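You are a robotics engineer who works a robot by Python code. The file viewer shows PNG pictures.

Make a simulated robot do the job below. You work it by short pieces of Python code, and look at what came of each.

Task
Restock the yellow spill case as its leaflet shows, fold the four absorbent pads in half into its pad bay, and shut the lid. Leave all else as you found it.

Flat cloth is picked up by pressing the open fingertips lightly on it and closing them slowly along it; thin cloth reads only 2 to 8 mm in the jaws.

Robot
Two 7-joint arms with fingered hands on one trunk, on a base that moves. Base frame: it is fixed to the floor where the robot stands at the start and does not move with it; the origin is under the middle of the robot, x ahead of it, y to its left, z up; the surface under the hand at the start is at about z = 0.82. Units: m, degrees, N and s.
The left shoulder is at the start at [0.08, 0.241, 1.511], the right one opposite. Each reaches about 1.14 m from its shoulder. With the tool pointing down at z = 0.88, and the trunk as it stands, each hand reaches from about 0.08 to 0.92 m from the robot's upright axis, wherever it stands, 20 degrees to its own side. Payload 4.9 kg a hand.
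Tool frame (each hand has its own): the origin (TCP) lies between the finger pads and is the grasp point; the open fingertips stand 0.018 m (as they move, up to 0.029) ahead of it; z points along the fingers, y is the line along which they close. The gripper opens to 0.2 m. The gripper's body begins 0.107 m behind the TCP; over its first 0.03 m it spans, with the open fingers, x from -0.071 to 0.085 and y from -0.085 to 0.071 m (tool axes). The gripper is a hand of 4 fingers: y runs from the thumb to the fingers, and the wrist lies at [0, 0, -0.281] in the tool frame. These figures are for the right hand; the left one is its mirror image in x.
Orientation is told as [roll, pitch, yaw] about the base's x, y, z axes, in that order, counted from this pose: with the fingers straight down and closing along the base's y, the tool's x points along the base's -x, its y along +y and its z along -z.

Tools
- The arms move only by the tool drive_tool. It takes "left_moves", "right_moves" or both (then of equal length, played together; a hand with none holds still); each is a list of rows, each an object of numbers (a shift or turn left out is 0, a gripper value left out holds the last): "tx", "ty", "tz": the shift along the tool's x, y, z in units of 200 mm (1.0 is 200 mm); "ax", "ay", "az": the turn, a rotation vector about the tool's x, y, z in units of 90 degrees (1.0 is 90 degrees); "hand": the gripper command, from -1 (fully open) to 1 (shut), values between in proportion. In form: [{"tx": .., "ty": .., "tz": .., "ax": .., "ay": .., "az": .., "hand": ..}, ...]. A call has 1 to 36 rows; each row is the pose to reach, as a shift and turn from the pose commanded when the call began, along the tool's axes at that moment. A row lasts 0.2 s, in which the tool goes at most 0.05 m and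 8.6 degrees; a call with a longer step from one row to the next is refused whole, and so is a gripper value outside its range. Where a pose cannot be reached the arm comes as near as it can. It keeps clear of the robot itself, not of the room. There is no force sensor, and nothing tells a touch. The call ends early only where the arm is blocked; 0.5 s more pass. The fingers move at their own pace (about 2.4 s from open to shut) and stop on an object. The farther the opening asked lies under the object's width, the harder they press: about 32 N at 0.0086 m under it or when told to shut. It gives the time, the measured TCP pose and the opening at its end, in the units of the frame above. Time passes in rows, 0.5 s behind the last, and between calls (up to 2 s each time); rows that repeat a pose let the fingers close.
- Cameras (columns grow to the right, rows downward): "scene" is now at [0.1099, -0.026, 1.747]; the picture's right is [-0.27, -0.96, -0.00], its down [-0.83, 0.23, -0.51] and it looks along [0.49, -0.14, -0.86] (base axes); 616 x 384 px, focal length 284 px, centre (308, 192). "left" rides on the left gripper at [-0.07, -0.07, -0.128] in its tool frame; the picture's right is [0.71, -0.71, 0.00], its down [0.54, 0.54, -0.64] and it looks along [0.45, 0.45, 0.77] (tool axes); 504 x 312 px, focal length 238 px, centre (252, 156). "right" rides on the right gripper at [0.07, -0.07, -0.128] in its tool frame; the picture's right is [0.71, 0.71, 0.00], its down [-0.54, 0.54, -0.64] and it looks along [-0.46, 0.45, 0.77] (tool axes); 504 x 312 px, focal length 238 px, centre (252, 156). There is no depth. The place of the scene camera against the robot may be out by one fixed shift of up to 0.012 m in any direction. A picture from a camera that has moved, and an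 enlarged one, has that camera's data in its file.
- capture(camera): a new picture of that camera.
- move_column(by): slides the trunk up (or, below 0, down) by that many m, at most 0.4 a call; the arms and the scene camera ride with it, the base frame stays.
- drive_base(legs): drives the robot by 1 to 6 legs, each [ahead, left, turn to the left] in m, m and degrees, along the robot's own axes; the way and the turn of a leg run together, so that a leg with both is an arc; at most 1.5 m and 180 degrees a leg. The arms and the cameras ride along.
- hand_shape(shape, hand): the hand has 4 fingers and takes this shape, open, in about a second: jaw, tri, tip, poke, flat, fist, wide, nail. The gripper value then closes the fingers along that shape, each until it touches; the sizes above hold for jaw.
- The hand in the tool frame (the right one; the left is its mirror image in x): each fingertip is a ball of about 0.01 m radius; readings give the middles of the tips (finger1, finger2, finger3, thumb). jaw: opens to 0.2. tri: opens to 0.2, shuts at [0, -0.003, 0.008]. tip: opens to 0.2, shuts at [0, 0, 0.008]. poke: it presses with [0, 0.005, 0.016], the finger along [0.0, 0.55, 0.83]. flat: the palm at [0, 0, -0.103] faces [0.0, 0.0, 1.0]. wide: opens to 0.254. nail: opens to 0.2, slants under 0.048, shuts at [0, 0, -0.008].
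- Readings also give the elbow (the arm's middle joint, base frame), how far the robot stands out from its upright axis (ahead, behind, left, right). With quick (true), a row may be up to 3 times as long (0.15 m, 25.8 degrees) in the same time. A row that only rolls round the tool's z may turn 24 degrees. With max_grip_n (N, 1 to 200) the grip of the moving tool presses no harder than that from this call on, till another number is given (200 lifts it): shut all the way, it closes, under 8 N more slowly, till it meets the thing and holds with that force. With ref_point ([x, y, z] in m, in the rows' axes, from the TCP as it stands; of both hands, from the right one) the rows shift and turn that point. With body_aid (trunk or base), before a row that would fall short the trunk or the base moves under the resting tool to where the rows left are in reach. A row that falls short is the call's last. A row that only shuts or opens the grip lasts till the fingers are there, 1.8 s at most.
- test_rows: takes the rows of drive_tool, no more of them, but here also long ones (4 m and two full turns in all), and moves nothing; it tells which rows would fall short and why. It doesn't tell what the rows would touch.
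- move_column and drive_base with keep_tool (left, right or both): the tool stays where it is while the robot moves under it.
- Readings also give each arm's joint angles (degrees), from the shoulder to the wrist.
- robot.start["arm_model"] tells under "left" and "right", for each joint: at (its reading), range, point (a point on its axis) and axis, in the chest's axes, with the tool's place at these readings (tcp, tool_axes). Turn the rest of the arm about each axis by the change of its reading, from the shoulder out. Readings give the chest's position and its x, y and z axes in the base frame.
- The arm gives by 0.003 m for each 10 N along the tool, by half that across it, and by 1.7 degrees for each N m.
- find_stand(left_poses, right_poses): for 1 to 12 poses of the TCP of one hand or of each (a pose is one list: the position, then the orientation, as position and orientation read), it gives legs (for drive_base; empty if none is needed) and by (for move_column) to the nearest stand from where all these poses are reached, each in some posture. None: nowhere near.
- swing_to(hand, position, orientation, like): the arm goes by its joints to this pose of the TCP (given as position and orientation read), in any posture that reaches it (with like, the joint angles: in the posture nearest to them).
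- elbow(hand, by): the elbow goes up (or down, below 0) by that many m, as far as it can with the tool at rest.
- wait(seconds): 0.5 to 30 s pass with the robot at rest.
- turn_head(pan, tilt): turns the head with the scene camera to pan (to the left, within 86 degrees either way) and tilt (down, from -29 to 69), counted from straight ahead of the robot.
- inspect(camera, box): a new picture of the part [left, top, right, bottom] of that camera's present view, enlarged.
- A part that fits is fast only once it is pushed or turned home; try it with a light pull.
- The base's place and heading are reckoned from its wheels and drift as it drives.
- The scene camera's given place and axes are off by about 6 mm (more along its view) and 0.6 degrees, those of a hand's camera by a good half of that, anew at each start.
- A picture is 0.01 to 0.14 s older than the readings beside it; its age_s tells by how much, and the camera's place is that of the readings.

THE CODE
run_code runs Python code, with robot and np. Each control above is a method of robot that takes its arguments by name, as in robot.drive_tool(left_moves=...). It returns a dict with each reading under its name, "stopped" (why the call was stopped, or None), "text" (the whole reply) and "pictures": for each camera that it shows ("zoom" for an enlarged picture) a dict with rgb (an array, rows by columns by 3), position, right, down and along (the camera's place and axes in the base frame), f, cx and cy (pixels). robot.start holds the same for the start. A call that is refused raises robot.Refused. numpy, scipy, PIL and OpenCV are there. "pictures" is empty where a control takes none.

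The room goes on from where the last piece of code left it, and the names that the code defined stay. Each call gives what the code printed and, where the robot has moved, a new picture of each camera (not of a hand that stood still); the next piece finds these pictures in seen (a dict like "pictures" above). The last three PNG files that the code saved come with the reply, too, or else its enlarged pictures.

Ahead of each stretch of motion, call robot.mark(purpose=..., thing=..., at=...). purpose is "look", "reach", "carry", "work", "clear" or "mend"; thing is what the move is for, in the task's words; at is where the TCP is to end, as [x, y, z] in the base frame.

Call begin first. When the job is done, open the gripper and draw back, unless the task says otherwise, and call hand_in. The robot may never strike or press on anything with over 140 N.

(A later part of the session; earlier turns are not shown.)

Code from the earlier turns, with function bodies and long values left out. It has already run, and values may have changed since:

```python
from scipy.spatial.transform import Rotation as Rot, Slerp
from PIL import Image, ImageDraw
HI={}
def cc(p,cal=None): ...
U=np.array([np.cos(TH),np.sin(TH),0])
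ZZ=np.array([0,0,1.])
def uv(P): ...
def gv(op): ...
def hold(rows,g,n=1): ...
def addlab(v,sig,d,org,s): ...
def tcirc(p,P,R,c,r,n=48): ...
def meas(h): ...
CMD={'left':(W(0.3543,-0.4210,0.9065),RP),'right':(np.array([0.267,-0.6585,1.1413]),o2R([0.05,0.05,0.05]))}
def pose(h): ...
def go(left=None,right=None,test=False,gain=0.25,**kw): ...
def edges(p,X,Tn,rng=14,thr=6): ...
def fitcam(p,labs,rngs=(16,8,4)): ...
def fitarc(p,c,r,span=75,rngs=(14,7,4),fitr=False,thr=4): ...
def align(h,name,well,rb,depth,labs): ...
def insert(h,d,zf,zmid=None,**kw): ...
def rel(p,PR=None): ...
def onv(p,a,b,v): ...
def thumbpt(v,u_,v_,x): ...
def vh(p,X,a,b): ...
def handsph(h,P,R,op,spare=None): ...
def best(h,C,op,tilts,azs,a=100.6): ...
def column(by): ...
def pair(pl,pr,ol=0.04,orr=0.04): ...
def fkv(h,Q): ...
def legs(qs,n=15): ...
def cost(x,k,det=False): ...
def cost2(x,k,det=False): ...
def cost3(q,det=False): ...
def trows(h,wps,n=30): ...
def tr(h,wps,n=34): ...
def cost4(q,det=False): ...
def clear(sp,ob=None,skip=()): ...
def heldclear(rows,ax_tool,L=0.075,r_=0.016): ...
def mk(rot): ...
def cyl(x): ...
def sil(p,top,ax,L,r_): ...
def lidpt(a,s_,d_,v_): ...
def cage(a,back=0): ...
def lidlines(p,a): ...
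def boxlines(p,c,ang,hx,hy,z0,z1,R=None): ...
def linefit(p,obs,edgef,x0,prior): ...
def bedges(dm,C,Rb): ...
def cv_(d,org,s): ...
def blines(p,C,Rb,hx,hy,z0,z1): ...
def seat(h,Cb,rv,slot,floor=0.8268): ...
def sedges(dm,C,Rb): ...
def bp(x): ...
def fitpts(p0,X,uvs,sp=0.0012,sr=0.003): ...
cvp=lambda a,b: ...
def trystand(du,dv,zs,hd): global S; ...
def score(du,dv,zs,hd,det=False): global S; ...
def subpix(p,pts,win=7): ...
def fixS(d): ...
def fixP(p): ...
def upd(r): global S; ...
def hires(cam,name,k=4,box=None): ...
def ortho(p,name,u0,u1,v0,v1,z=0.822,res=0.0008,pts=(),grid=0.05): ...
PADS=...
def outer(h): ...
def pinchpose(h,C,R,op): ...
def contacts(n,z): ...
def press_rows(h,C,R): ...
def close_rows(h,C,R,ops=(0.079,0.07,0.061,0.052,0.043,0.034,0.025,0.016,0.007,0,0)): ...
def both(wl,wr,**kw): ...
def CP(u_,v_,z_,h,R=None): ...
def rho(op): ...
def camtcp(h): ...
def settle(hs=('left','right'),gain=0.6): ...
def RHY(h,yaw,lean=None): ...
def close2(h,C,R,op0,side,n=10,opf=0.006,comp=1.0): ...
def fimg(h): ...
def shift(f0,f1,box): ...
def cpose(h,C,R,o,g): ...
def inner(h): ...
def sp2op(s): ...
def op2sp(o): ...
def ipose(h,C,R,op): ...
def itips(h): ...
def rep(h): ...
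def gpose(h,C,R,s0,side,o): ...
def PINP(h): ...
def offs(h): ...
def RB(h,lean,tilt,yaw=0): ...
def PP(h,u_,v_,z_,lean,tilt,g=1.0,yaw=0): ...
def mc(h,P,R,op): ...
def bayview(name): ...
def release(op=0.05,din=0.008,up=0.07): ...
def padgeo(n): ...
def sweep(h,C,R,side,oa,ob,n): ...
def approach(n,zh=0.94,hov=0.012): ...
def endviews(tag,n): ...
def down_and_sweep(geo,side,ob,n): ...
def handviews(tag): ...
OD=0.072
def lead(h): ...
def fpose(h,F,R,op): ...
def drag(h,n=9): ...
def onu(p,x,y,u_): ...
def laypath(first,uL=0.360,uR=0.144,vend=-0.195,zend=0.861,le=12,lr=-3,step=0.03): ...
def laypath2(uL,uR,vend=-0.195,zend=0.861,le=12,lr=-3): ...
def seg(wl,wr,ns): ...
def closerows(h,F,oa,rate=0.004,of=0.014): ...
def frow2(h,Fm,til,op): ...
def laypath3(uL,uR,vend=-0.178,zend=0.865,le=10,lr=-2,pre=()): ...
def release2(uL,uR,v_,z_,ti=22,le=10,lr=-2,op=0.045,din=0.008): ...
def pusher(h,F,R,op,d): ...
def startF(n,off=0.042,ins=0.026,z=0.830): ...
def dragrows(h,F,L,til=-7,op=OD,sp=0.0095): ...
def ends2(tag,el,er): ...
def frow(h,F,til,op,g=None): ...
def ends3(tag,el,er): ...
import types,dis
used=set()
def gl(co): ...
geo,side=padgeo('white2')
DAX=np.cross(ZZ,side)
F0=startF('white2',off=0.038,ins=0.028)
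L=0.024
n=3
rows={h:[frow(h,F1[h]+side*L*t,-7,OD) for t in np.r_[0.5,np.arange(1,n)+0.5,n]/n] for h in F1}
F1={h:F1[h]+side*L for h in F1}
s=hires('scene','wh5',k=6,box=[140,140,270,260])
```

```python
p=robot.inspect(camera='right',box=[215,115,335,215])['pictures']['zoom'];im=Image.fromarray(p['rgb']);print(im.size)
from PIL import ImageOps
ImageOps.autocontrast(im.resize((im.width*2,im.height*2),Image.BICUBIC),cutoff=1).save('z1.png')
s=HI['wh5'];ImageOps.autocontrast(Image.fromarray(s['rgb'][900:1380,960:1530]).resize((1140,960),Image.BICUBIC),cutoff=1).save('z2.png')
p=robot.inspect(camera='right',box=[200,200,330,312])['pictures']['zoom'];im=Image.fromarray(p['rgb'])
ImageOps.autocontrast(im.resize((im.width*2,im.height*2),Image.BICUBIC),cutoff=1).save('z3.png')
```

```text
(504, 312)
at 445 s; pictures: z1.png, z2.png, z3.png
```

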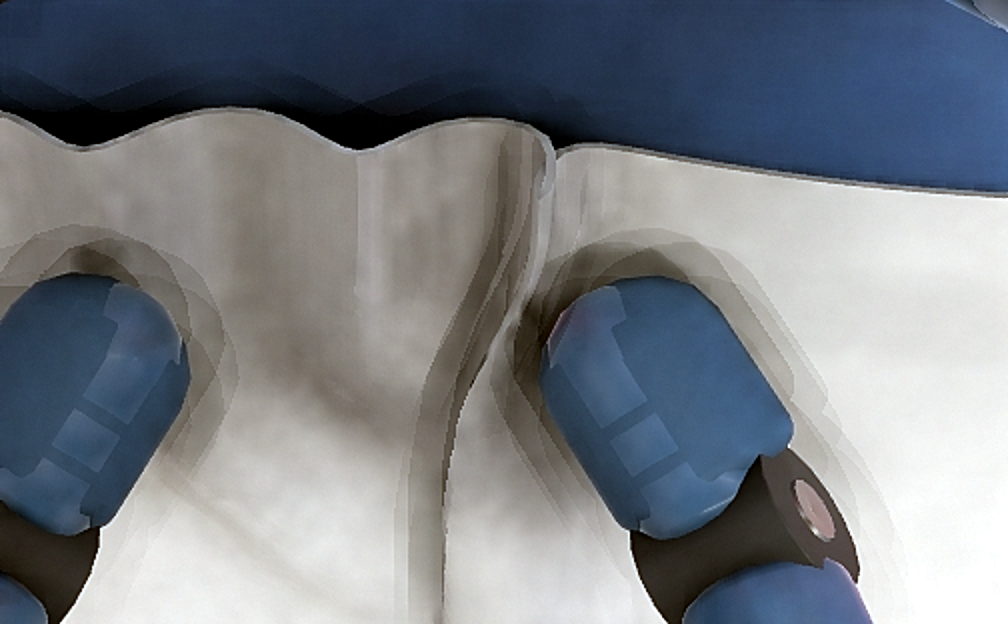

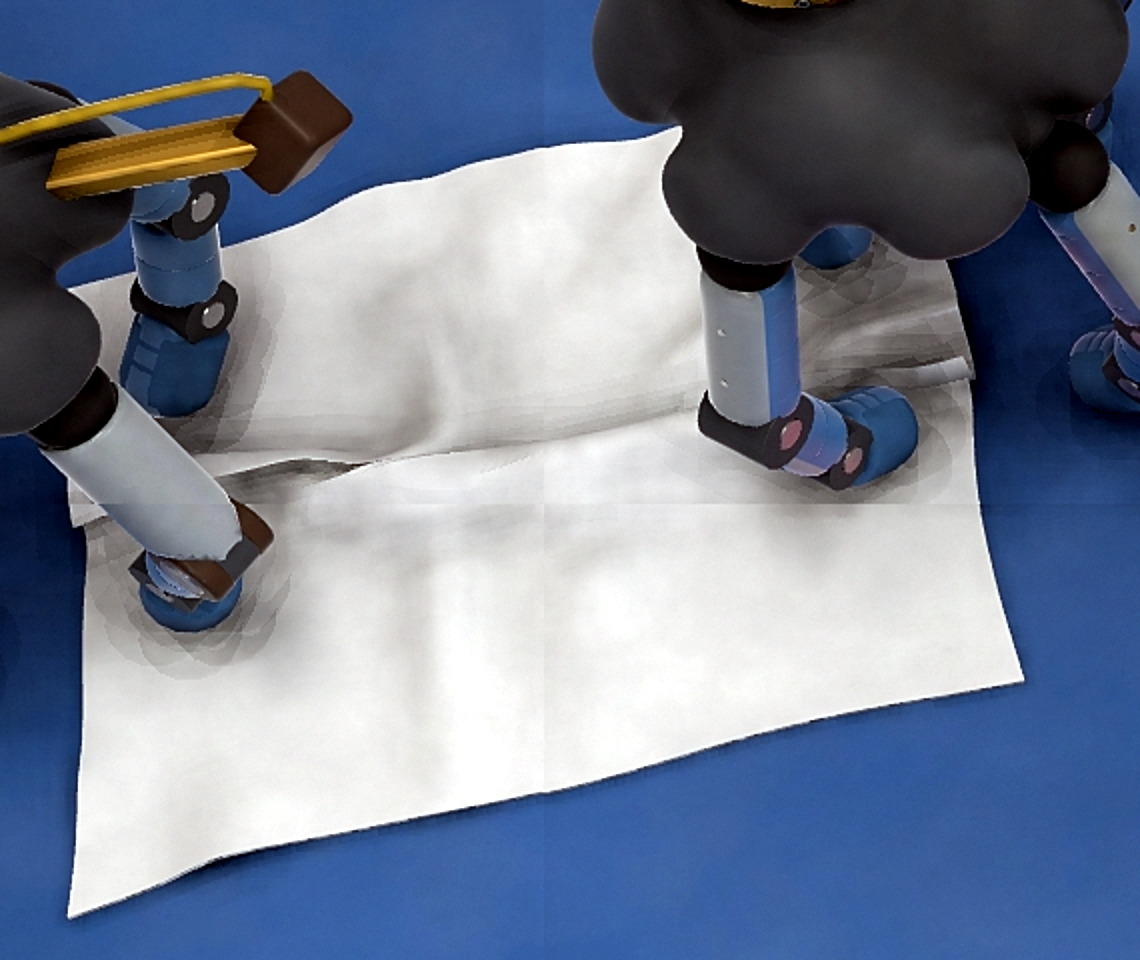

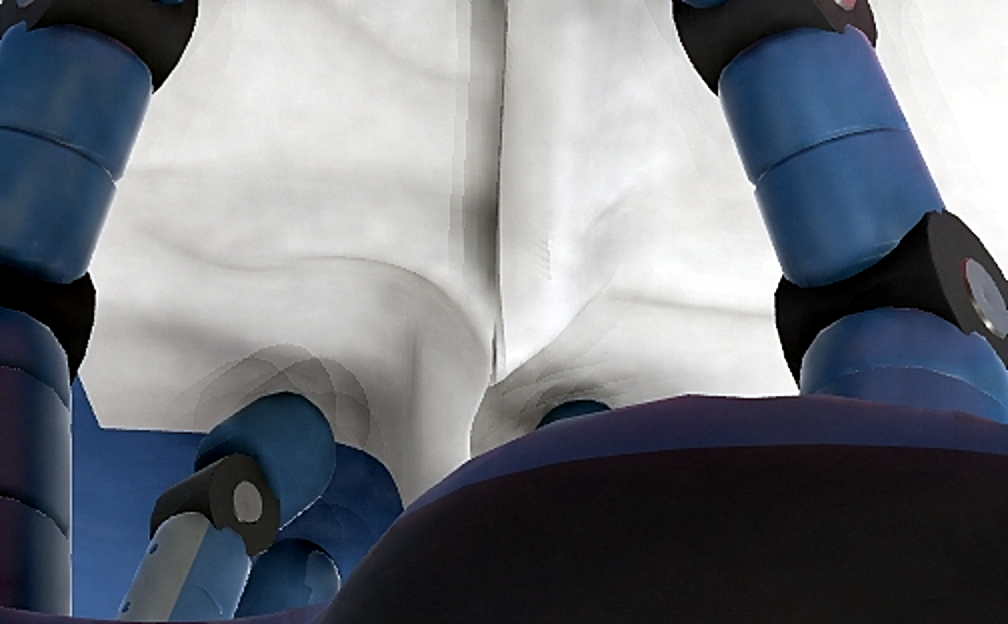

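```python
Ls={'left':0.009,'right':0.019};n=3
rows={h:[frow(h,F1[h]+side*Ls[h]*t,-7+(3*min(1,2.5*t) if h=='right' else 0),OD) for t in np.r_[0.5,np.arange(1,n)+0.5,n]/n] for h in F1}
F1={h:F1[h]+side*Ls[h] for h in F1}
robot.mark(purpose='work',thing='white absorbent pad',at=[float(x) for x in rows['left'][-1][0]])
go(left=rows['left'],right=rows['right'],gain=0)
for h in('left','right'): rep(h)
s=hires('scene','wh6',k=6,box=[140,140,270,260]);ortho(cc(s),'os',0.36,0.72,0.14,0.48,res=0.0004,grid=0.02,pts=[tuple(uv(t)[:2]) for h in('left','right') for t in itips(h)])
ends3('x3',(0.548,0.40),(0.548,0.22))
handviews('x3')
```

```text
left 4 rows; at uv [0.5792 0.4319 0.8463] err mm [-2.1  0.4  2.8] deg [-0.2  0.6 -0.1] open 0.0726 q [83.4, 68.9, -108.7, 100.5, 57.9, -74.7, 95.0] elbow uv [0.267 0.704 1.236] t 445.9
right 4 rows; at uv [0.5778 0.1796 0.8428] err mm [-1.9  3.1  1.2] deg [0.5 0.9 0.4] open 0.0722 q [-37.1, 71.2, -95.4, 13.6, 87.4, -68.4, -107.5] elbow uv [0.187 0.069 1.263] t 445.9
["left joints allow a turn about the tool's z of: [280.0, -120.0]", "right joints allow a turn about the tool's z of: [0.0, 0.0]"]
left open 0.0726 [[-0.0457, 0.0003, 0.0077], [-0.0003, 0.0464, 0.0081], [0.0455, -0.0003, 0.0082], [-0.0003, -0.0461, 0.0079]] 
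  inner [array([0.611 , 0.3986, 0.8407]), array([0.5465, 0.4011, 0.8332])] cam-cmd [-1.7  0.5  1.2]
right open 0.0722 [[0.0455, 0.0002, 0.0079], [0.0008, 0.0481, 0.0095], [-0.0457, -0.0001, 0.008], [0.0003, -0.0454, 0.008]] 
  inner [array([0.5452, 0.214 , 0.8303]), array([0.6119, 0.2101, 0.8355])] cam-cmd [1.9 0.9 1.7]
at 446 s; pictures: scene, right, left, os.png, or.png, hands.png
```

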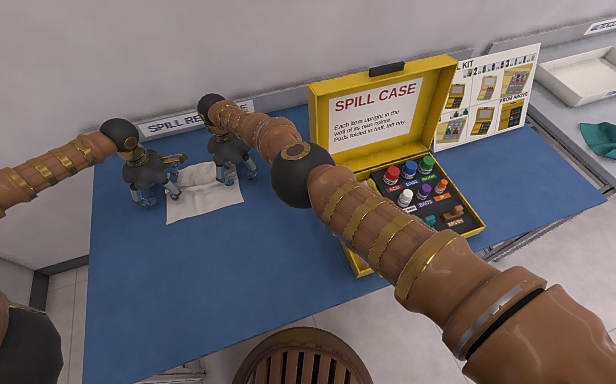

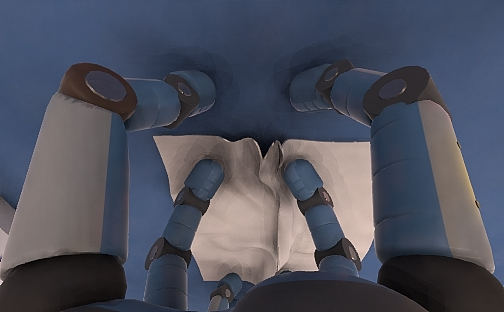

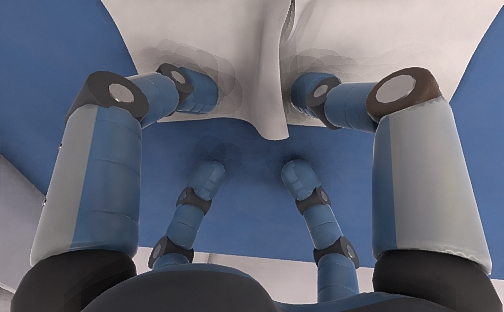

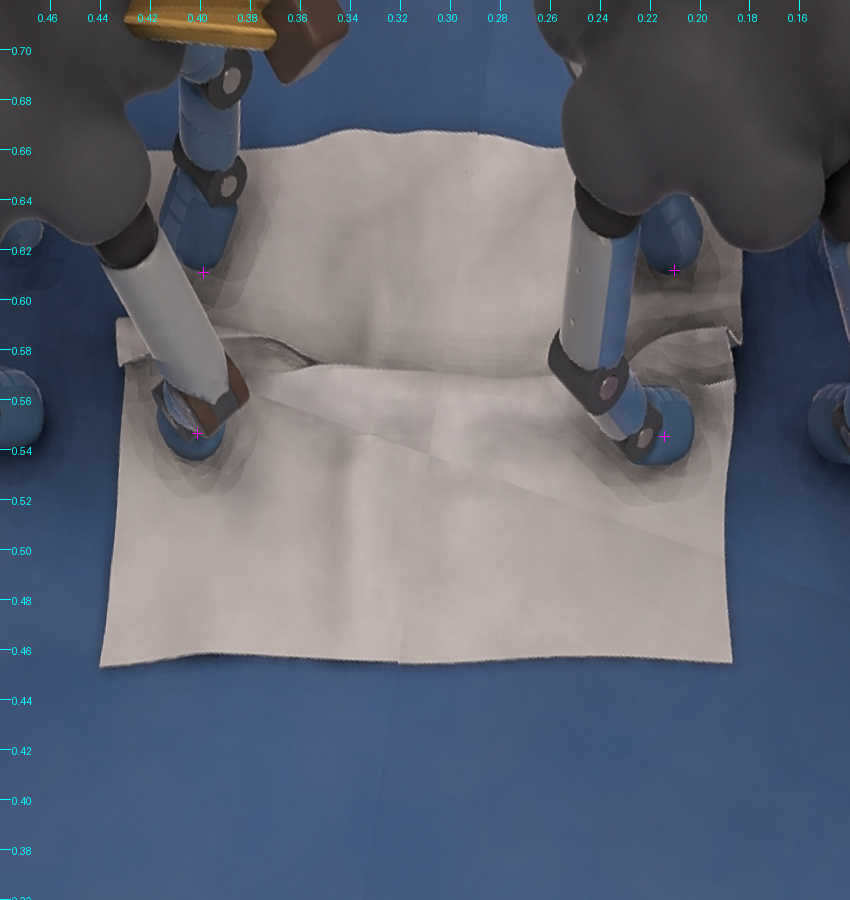

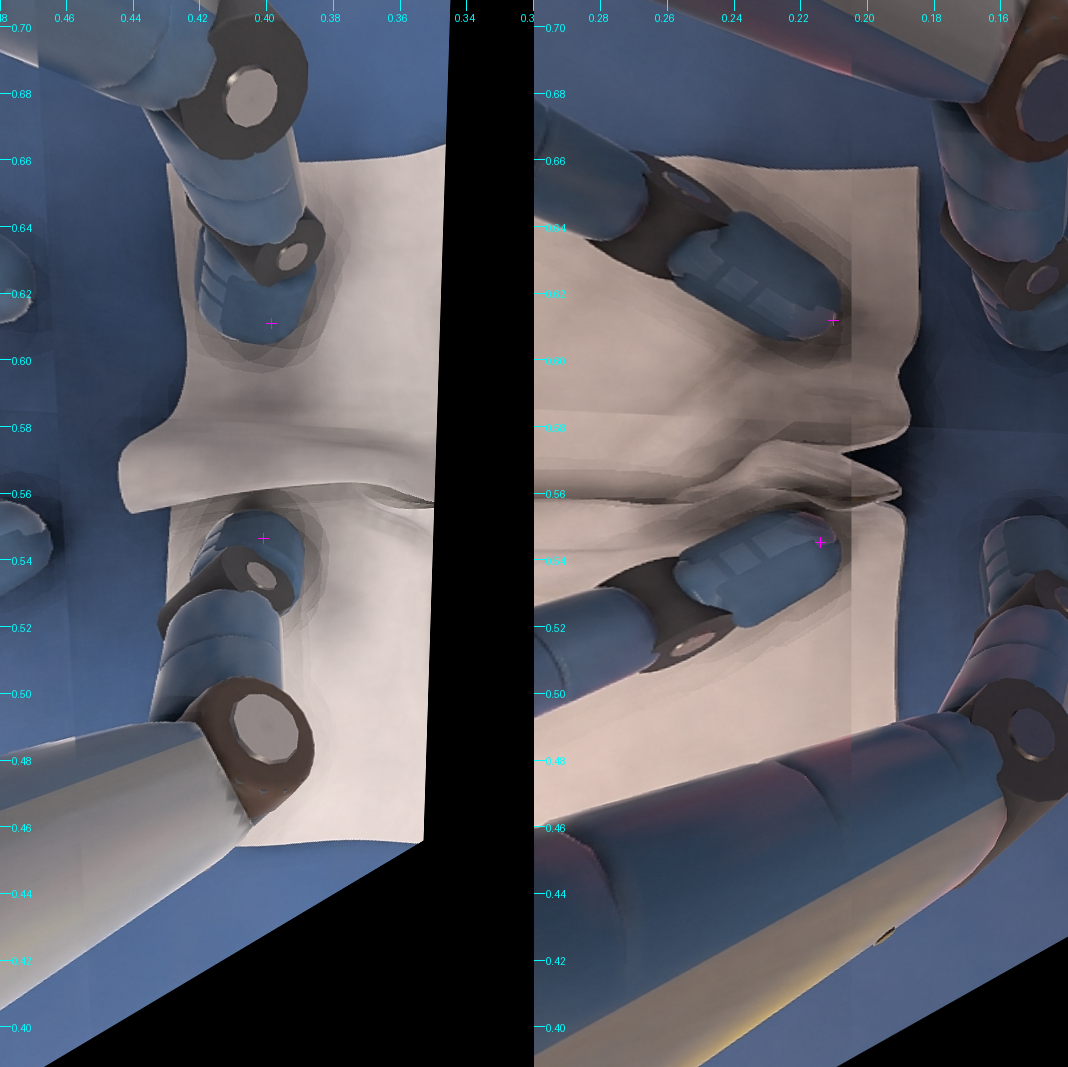

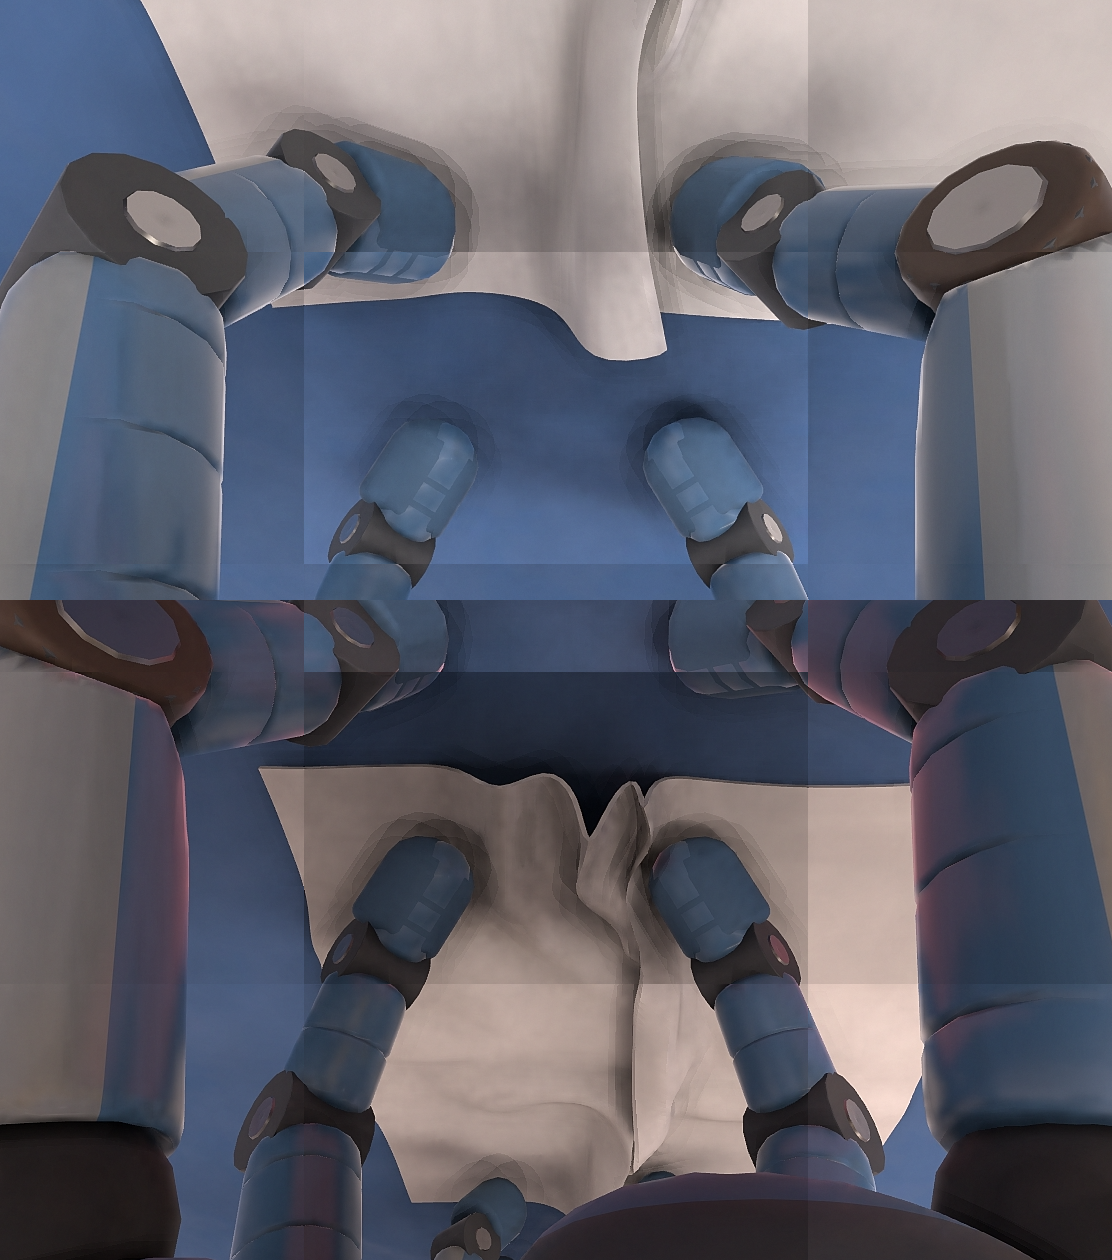

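```python
def closerows2(h,F,oa,hs,ex,rate=0.004,of=0.014,up=0.0012):
    n=int(np.ceil((oa-of)/rate));os_=np.linspace(oa,of,n+1)[1:]
    til=lambda o:-np.degrees(np.arcsin(np.interp(op2sp(o),[0.022,0.034,0.06],hs)/op2sp(o)))
    rw=[frow(h,F+side*ex*np.clip((i-2)/6,0,1)+ZZ*np.interp(o,[of,0.03],[up,0]),til(o),o) for i,o in enumerate(os_)]
    return rw+[(rw[-1][0]+0.0006*ZZ,rw[-1][1],1.0)]
rows={'left':closerows2('left',F1['left'],OD,[0.002,0.0065,0.008],0.003),'right':closerows2('right',F1['right'],OD,[0.001,0.004,0.0055],0.008,up=0.0006)}
r=go(left=rows['left'],right=rows['right'],test=True)
if 'every row is in reach' in r['text']:
    robot.mark(purpose='work',thing='white absorbent pad',at=[float(x) for x in rows['left'][-1][0]])
    go(left=rows['left'],right=rows['right'],gain=0,max_grip_n=3)
    for h in('left','right'): rep(h)
    s=hires('scene','wh7',k=6,box=[140,140,270,260]);ortho(cc(s),'os',0.36,0.72,0.14,0.48,res=0.0004,grid=0.02,pts=[tuple(uv(t)[:2]) for h in('left','right') for t in itips(h)])
    handviews('x4')
```

```text
16 rows: every row is in reach
left fingertips at the last pose, as now bent (base frame): [[0.524, 0.467, 0.835], [0.517, 0.531, 0.839], [0.453, 0.524, 0.832], [0.46, 0.459, 0.828]]
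right fingertips at the last pose, as now bent (base frame): [[0.5, 0.249, 0.83], [0.491, 0.314, 0.827], [0.557, 0.321, 0.832], [0.564, 0.256, 0.834]]
left 16 rows; at uv [0.5615 0.4134 0.8419] err mm [-1.8  1.6  0.3] deg [-0.1 -0.2 -0.2] open 0.0504 q [83.3, 68.2, -109.5, 103.5, 56.4, -75.9, 98.4] elbow uv [0.262 0.702 1.23 ] t 450.0
right 16 rows; at uv [0.5722 0.1997 0.8401] err mm [ 3.8  2.2 -0.3] deg [-0.1  0.   0.2] open 0.023 q [-36.8, 71.2, -95.7, 17.7, 85.4, -68.6, -102.8] elbow uv [0.185 0.065 1.262] t 450.0
["left joints allow a turn about the tool's z of: [290.0, -120.0]", "right joints allow a turn about the tool's z of: [280.0, -60.0]"]
left open 0.0504 [[-0.0301, -0.0004, 0.0064], [0.0, 0.0304, 0.0079], [0.0315, -0.0001, 0.0056], [0.0006, -0.032, 0.0069]] 
  inner [array([0.5821, 0.3911, 0.8368]), array([0.5384, 0.3927, 0.8314])] cam-cmd [-0.9  1.1  0.6]
right open 0.023 [[0.0149, -0.0001, 0.0062], [0.0019, 0.0252, 0.006], [-0.0151, -0.0002, 0.006], [0.0001, -0.0157, 0.0065]] 
  inner [array([0.5542, 0.2167, 0.8323]), array([0.5838, 0.2094, 0.8343])] cam-cmd [ 3.1  0.3 -0.4]
at 450 s; pictures: scene, right, left, os.png, hands.png
```

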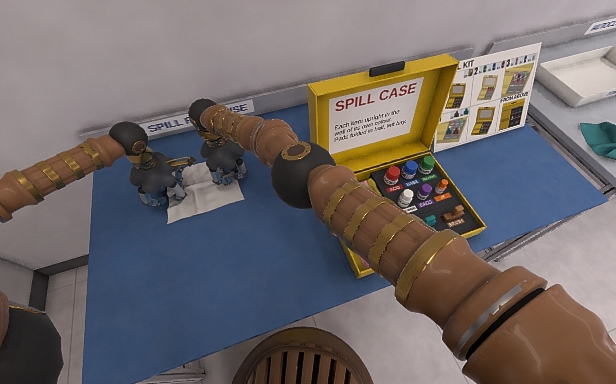

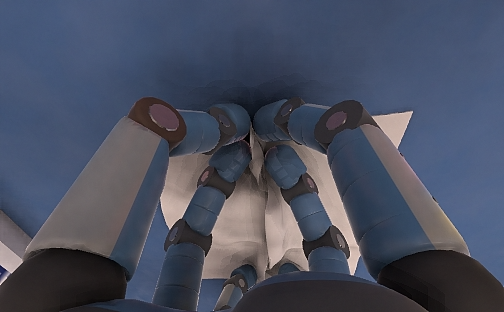

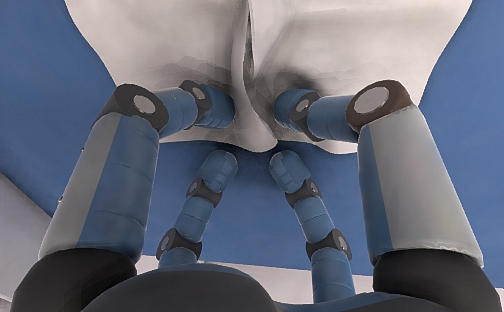

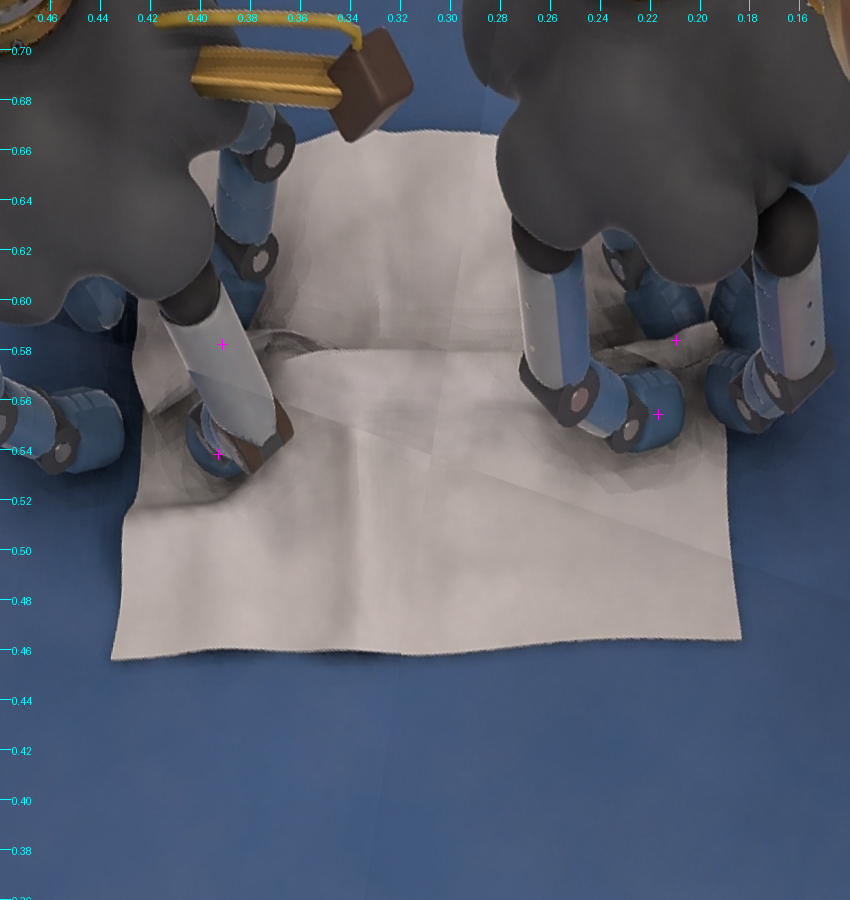

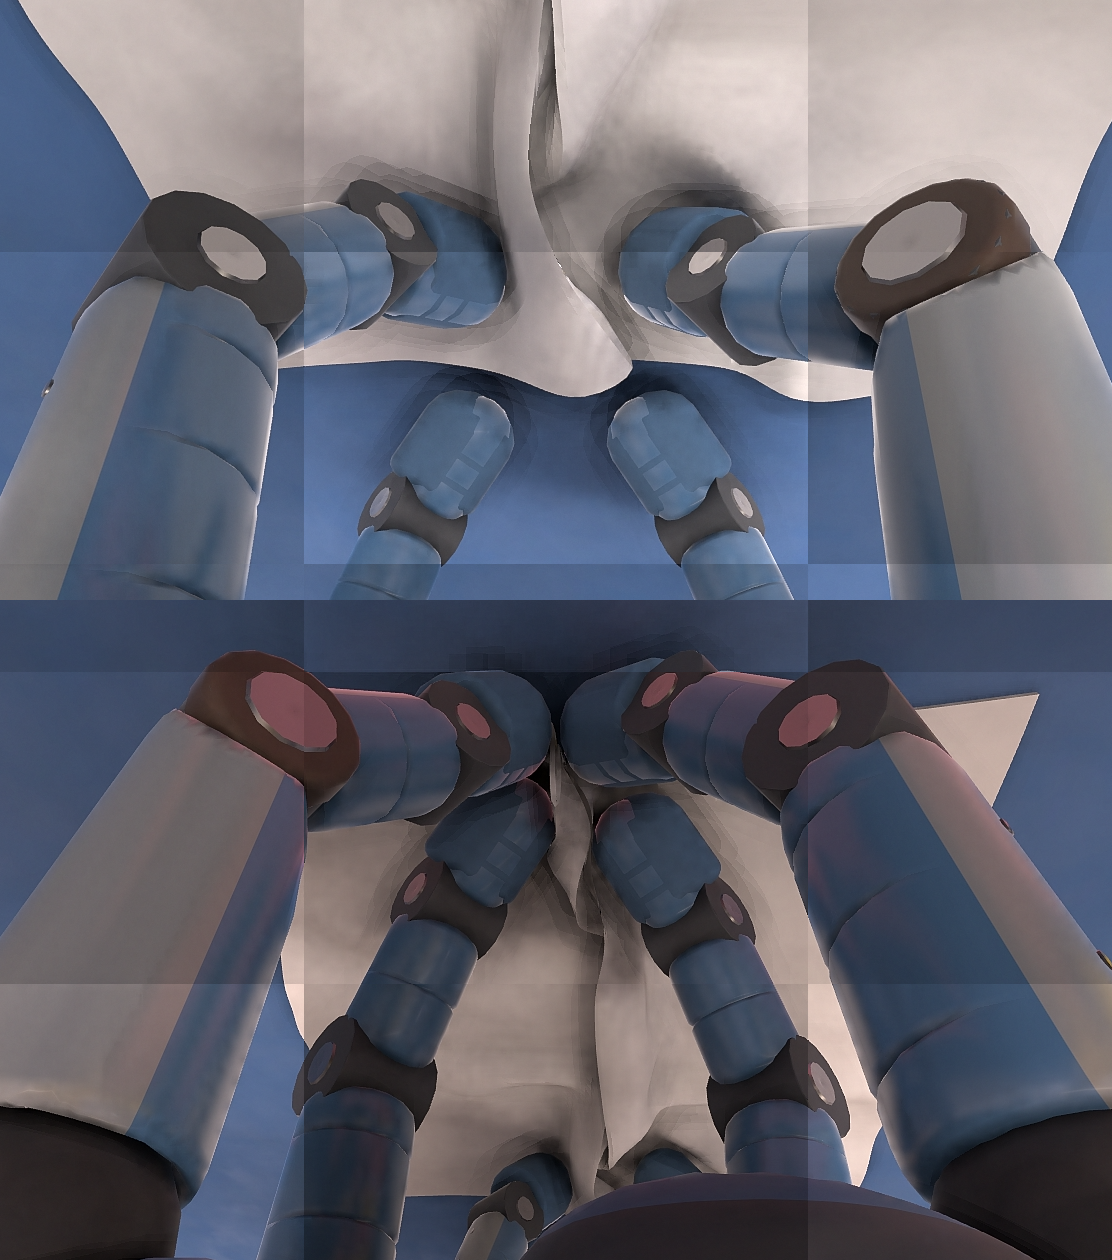

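```python
r=upd(robot.capture(camera='left'));print(r['text'][:600])
handviews('x5')
```

```text
taken
at 450 s; pictures: hands.png
```

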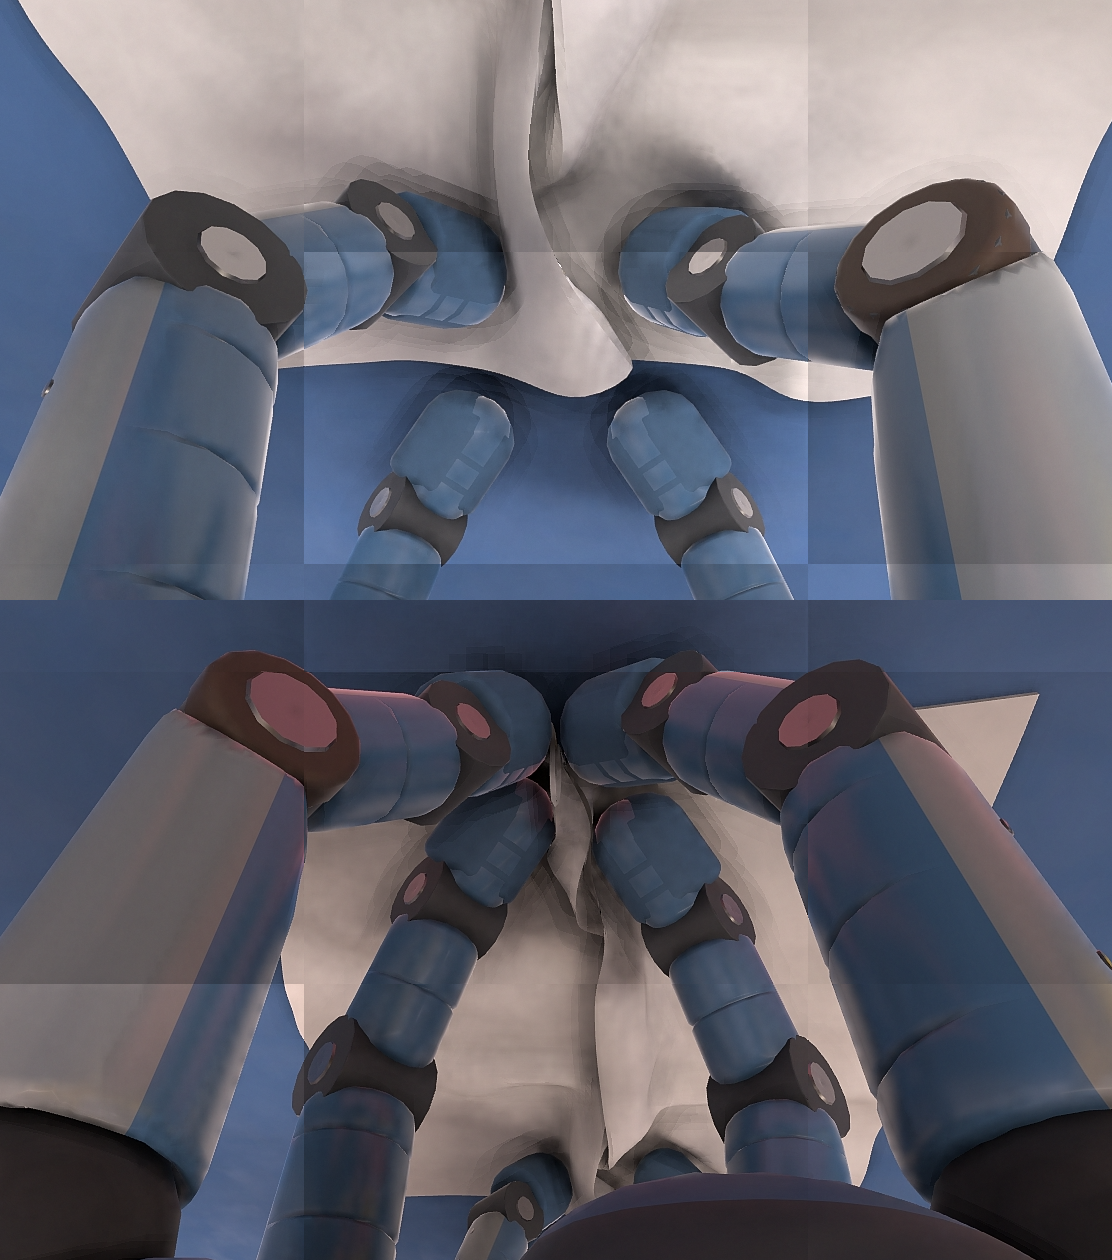

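```python
rows={}
for h,sh in(('left',0.004),('right',0.0)):
    P,R=pose(h)
    rows[h]=[(P+side*sh*t+ZZ*0.0006*t,R,1.0) for t in(0.2,0.4,0.6,0.8,1,1)]
robot.mark(purpose='work',thing='white absorbent pad',at=[float(x) for x in rows['left'][-1][0]])
go(left=rows['left'],right=rows['right'],gain=0,max_grip_n=6)
for h in('left','right'): rep(h)
s=hires('scene','wh8',k=6,box=[140,140,270,260]);ortho(cc(s),'os',0.36,0.72,0.14,0.48,res=0.0004,grid=0.02,pts=[tuple(uv(t)[:2]) for h in('left','right') for t in itips(h)])
handviews('x6')
```

```text
left 6 rows; at uv [0.5677 0.4112 0.8427] err mm [ 0.5 -0.4  0.5] deg [-0.1 -0.3 -0.1] open 0.0113 q [82.9, 68.1, -109.2, 102.7, 56.6, -75.8, 98.0] elbow uv [0.264 0.7   1.231] t 451.8
right 6 rows; at uv [0.5715 0.2    0.8383] err mm [ 3.1  2.5 -2.7] deg [ 0.  -0.   0.1] open 0.0175 q [-41.1, 69.5, -78.8, 9.2, 71.6, -69.4, -107.7] elbow uv [0.177 0.093 1.263] t 451.8
["left joints allow a turn about the tool's z of: [290.0, -120.0]", "right joints allow a turn about the tool's z of: [280.0, -70.0]"]
left open 0.0113 [[-0.0177, 0.0007, 0.0094], [-0.0003, 0.0136, 0.0085], [0.0179, 0.0006, 0.0082], [0.0002, -0.0162, 0.0083]] 
  inner [array([0.5812, 0.399 , 0.8342]), array([0.5567, 0.4008, 0.8326])] cam-cmd [-0.2  1.2 -0. ]
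right open 0.0175 [[0.0139, 0.0008, 0.0063], [0.0001, 0.0202, 0.0047], [-0.0115, 0.0, 0.0046], [-0.0005, -0.0125, 0.0059]] 
  inner [array([0.5582, 0.2146, 0.8322]), array([0.5803, 0.2075, 0.8338])] cam-cmd [ 3.5  2.1 -2.4]
at 453 s; pictures: scene, right, left, os.png, hands.png
```

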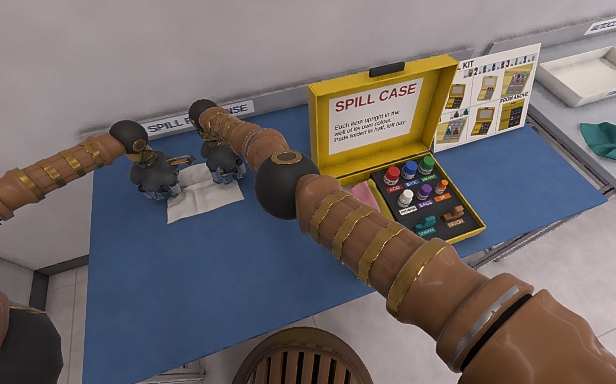

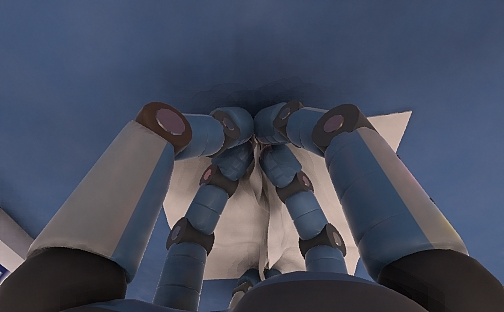

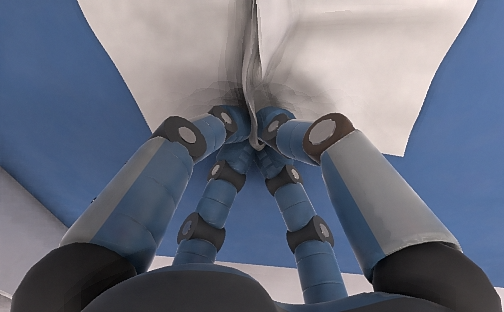

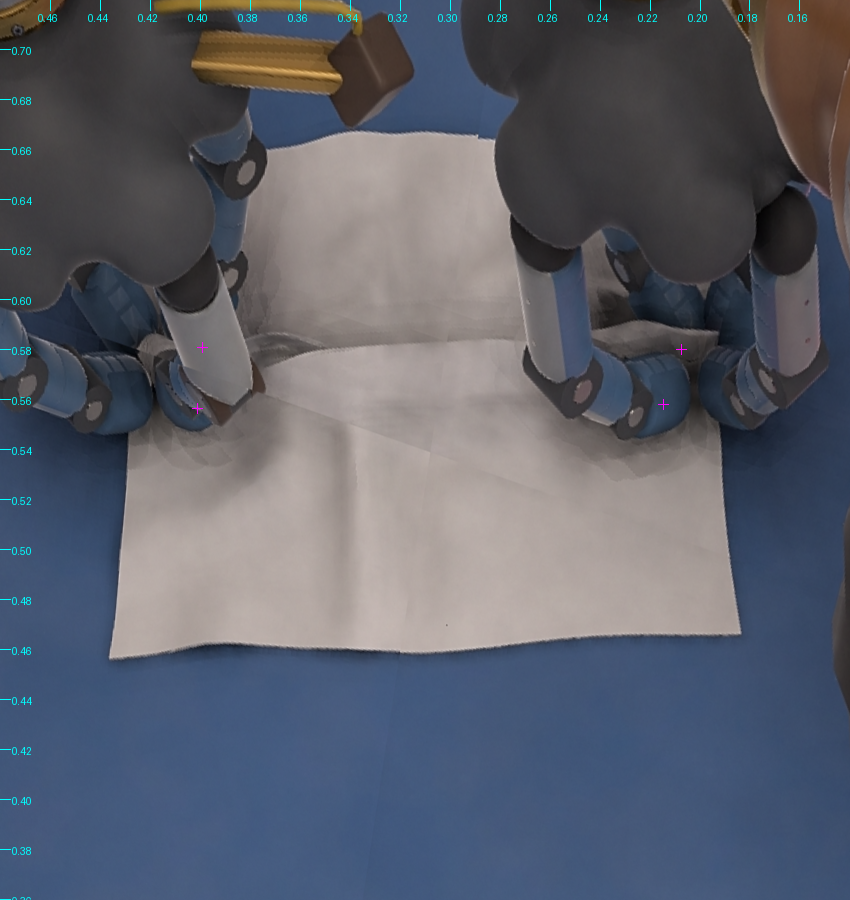

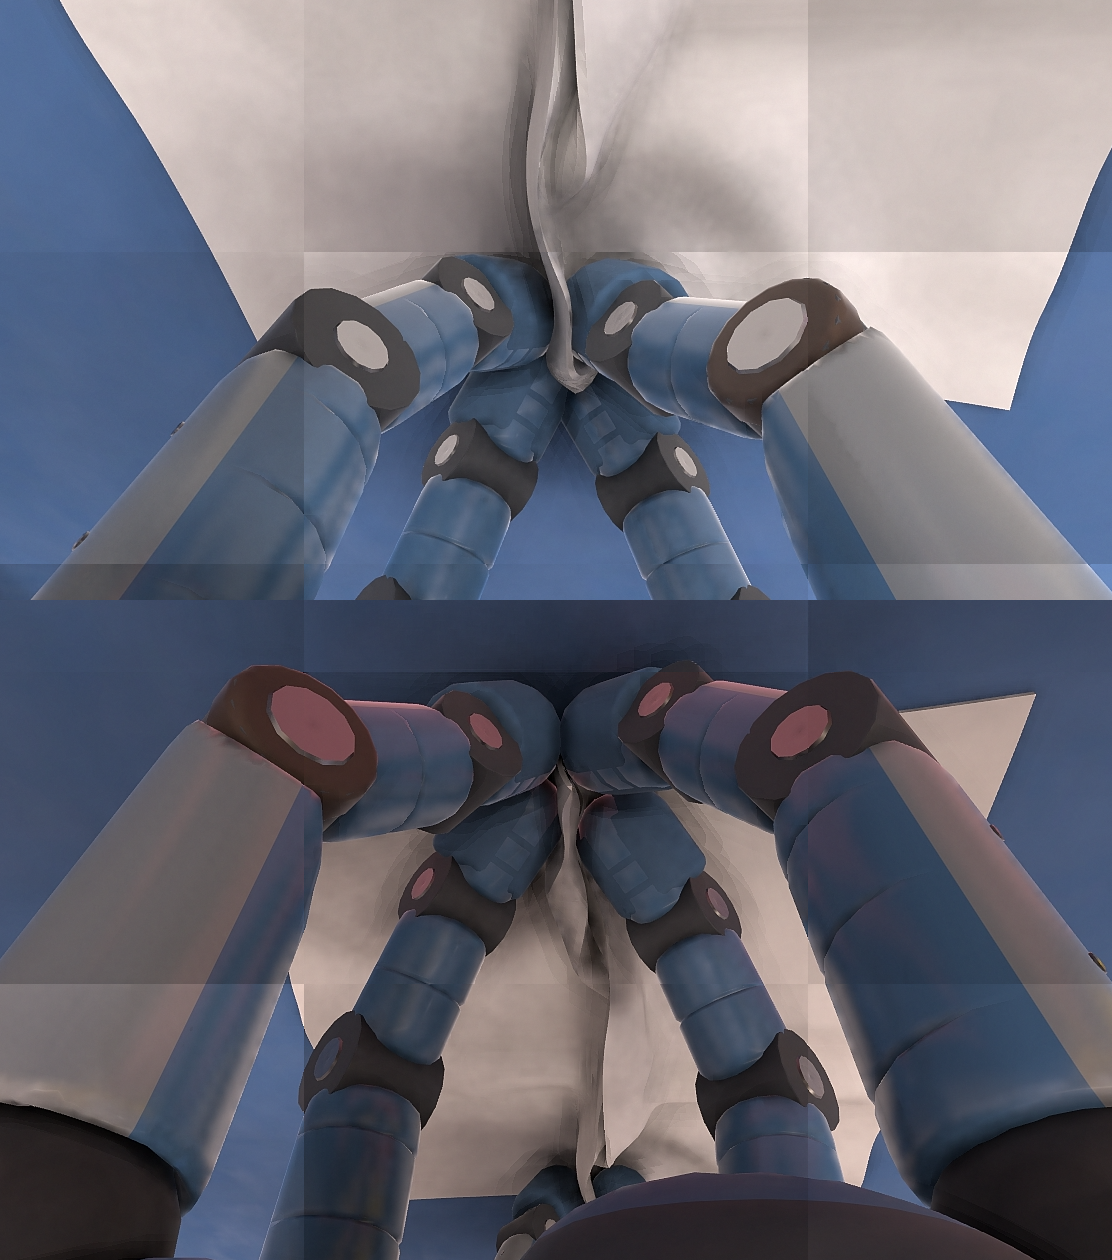

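```python
settle(gain=0.6)
rows={}
for h in('left','right'):
    P,R=pose(h)
    rows[h]=[(P+ZZ*z-U*z*0.2,R,1.0) for z in(0.001,0.003,0.008,0.016,0.026,0.036,0.044,0.048)]
robot.mark(purpose='carry',thing='white absorbent pad',at=[float(x) for x in rows['left'][-1][0]])
go(left=rows['left'],right=rows['right'],gain=0.25,max_grip_n=6)
for h in('left','right'): rep(h)
s=hires('scene','wh9',k=6,box=[140,130,270,260]);Image.fromarray(s['rgb'][780:1500,840:1620]).save('os.png')
ends3('x7',(0.56,0.39),(0.56,0.22))
handviews('x7')
```

```text
left cam-cmd [-0.7 -0.7  0.9] read-cmd [ 0.5 -0.4  0.5]
right cam-cmd [ 3.2  2.  -2.5] read-cmd [ 3.1  2.5 -2.7]
left 8 rows; at uv [0.5581 0.4123 0.8893] err mm [ 0.5  1.  -1.3] deg [-0.   0.2 -0.1] open 0.0 q [84.2, 71.0, -106.8, 107.9, 59.5, -79.6, 99.5] elbow uv [0.265 0.714 1.254] t 454.8
right 8 rows; at uv [0.5604 0.1981 0.8878] err mm [-0.3 -0.8  0.4] deg [ 0.  -0.4  0.1] open 0.0175 q [-26.0, 69.0, -80.7, 40.4, 64.9, -78.7, -92.6] elbow uv [ 0.2   -0.014  1.259] t 454.8
["left joints allow a turn about the tool's z of: [290.0, -120.0]", "right joints allow a turn about the tool's z of: [270.0, -80.0]"]
left open 0.0 [[-0.0134, 0.002, 0.0096], [0.0, 0.0098, 0.0096], [0.014, 0.0018, 0.0101], [-0.0005, -0.0132, 0.0098]] 
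  inner [array([0.5696, 0.4042, 0.8805]), array([0.5498, 0.4036, 0.8781])] cam-cmd [ 0.2  1.6 -1.5]
right open 0.0175 [[0.0139, 0.0008, 0.0063], [0.0001, 0.0202, 0.0047], [-0.0115, 0.0, 0.0046], [-0.0005, -0.0125, 0.0059]] 
  inner [array([0.5471, 0.2127, 0.8816]), array([0.5692, 0.2056, 0.8834])] cam-cmd [-0.4 -2.3 -0.1]
at 455 s; pictures: scene, right, left, os.png, or.png, hands.png
```

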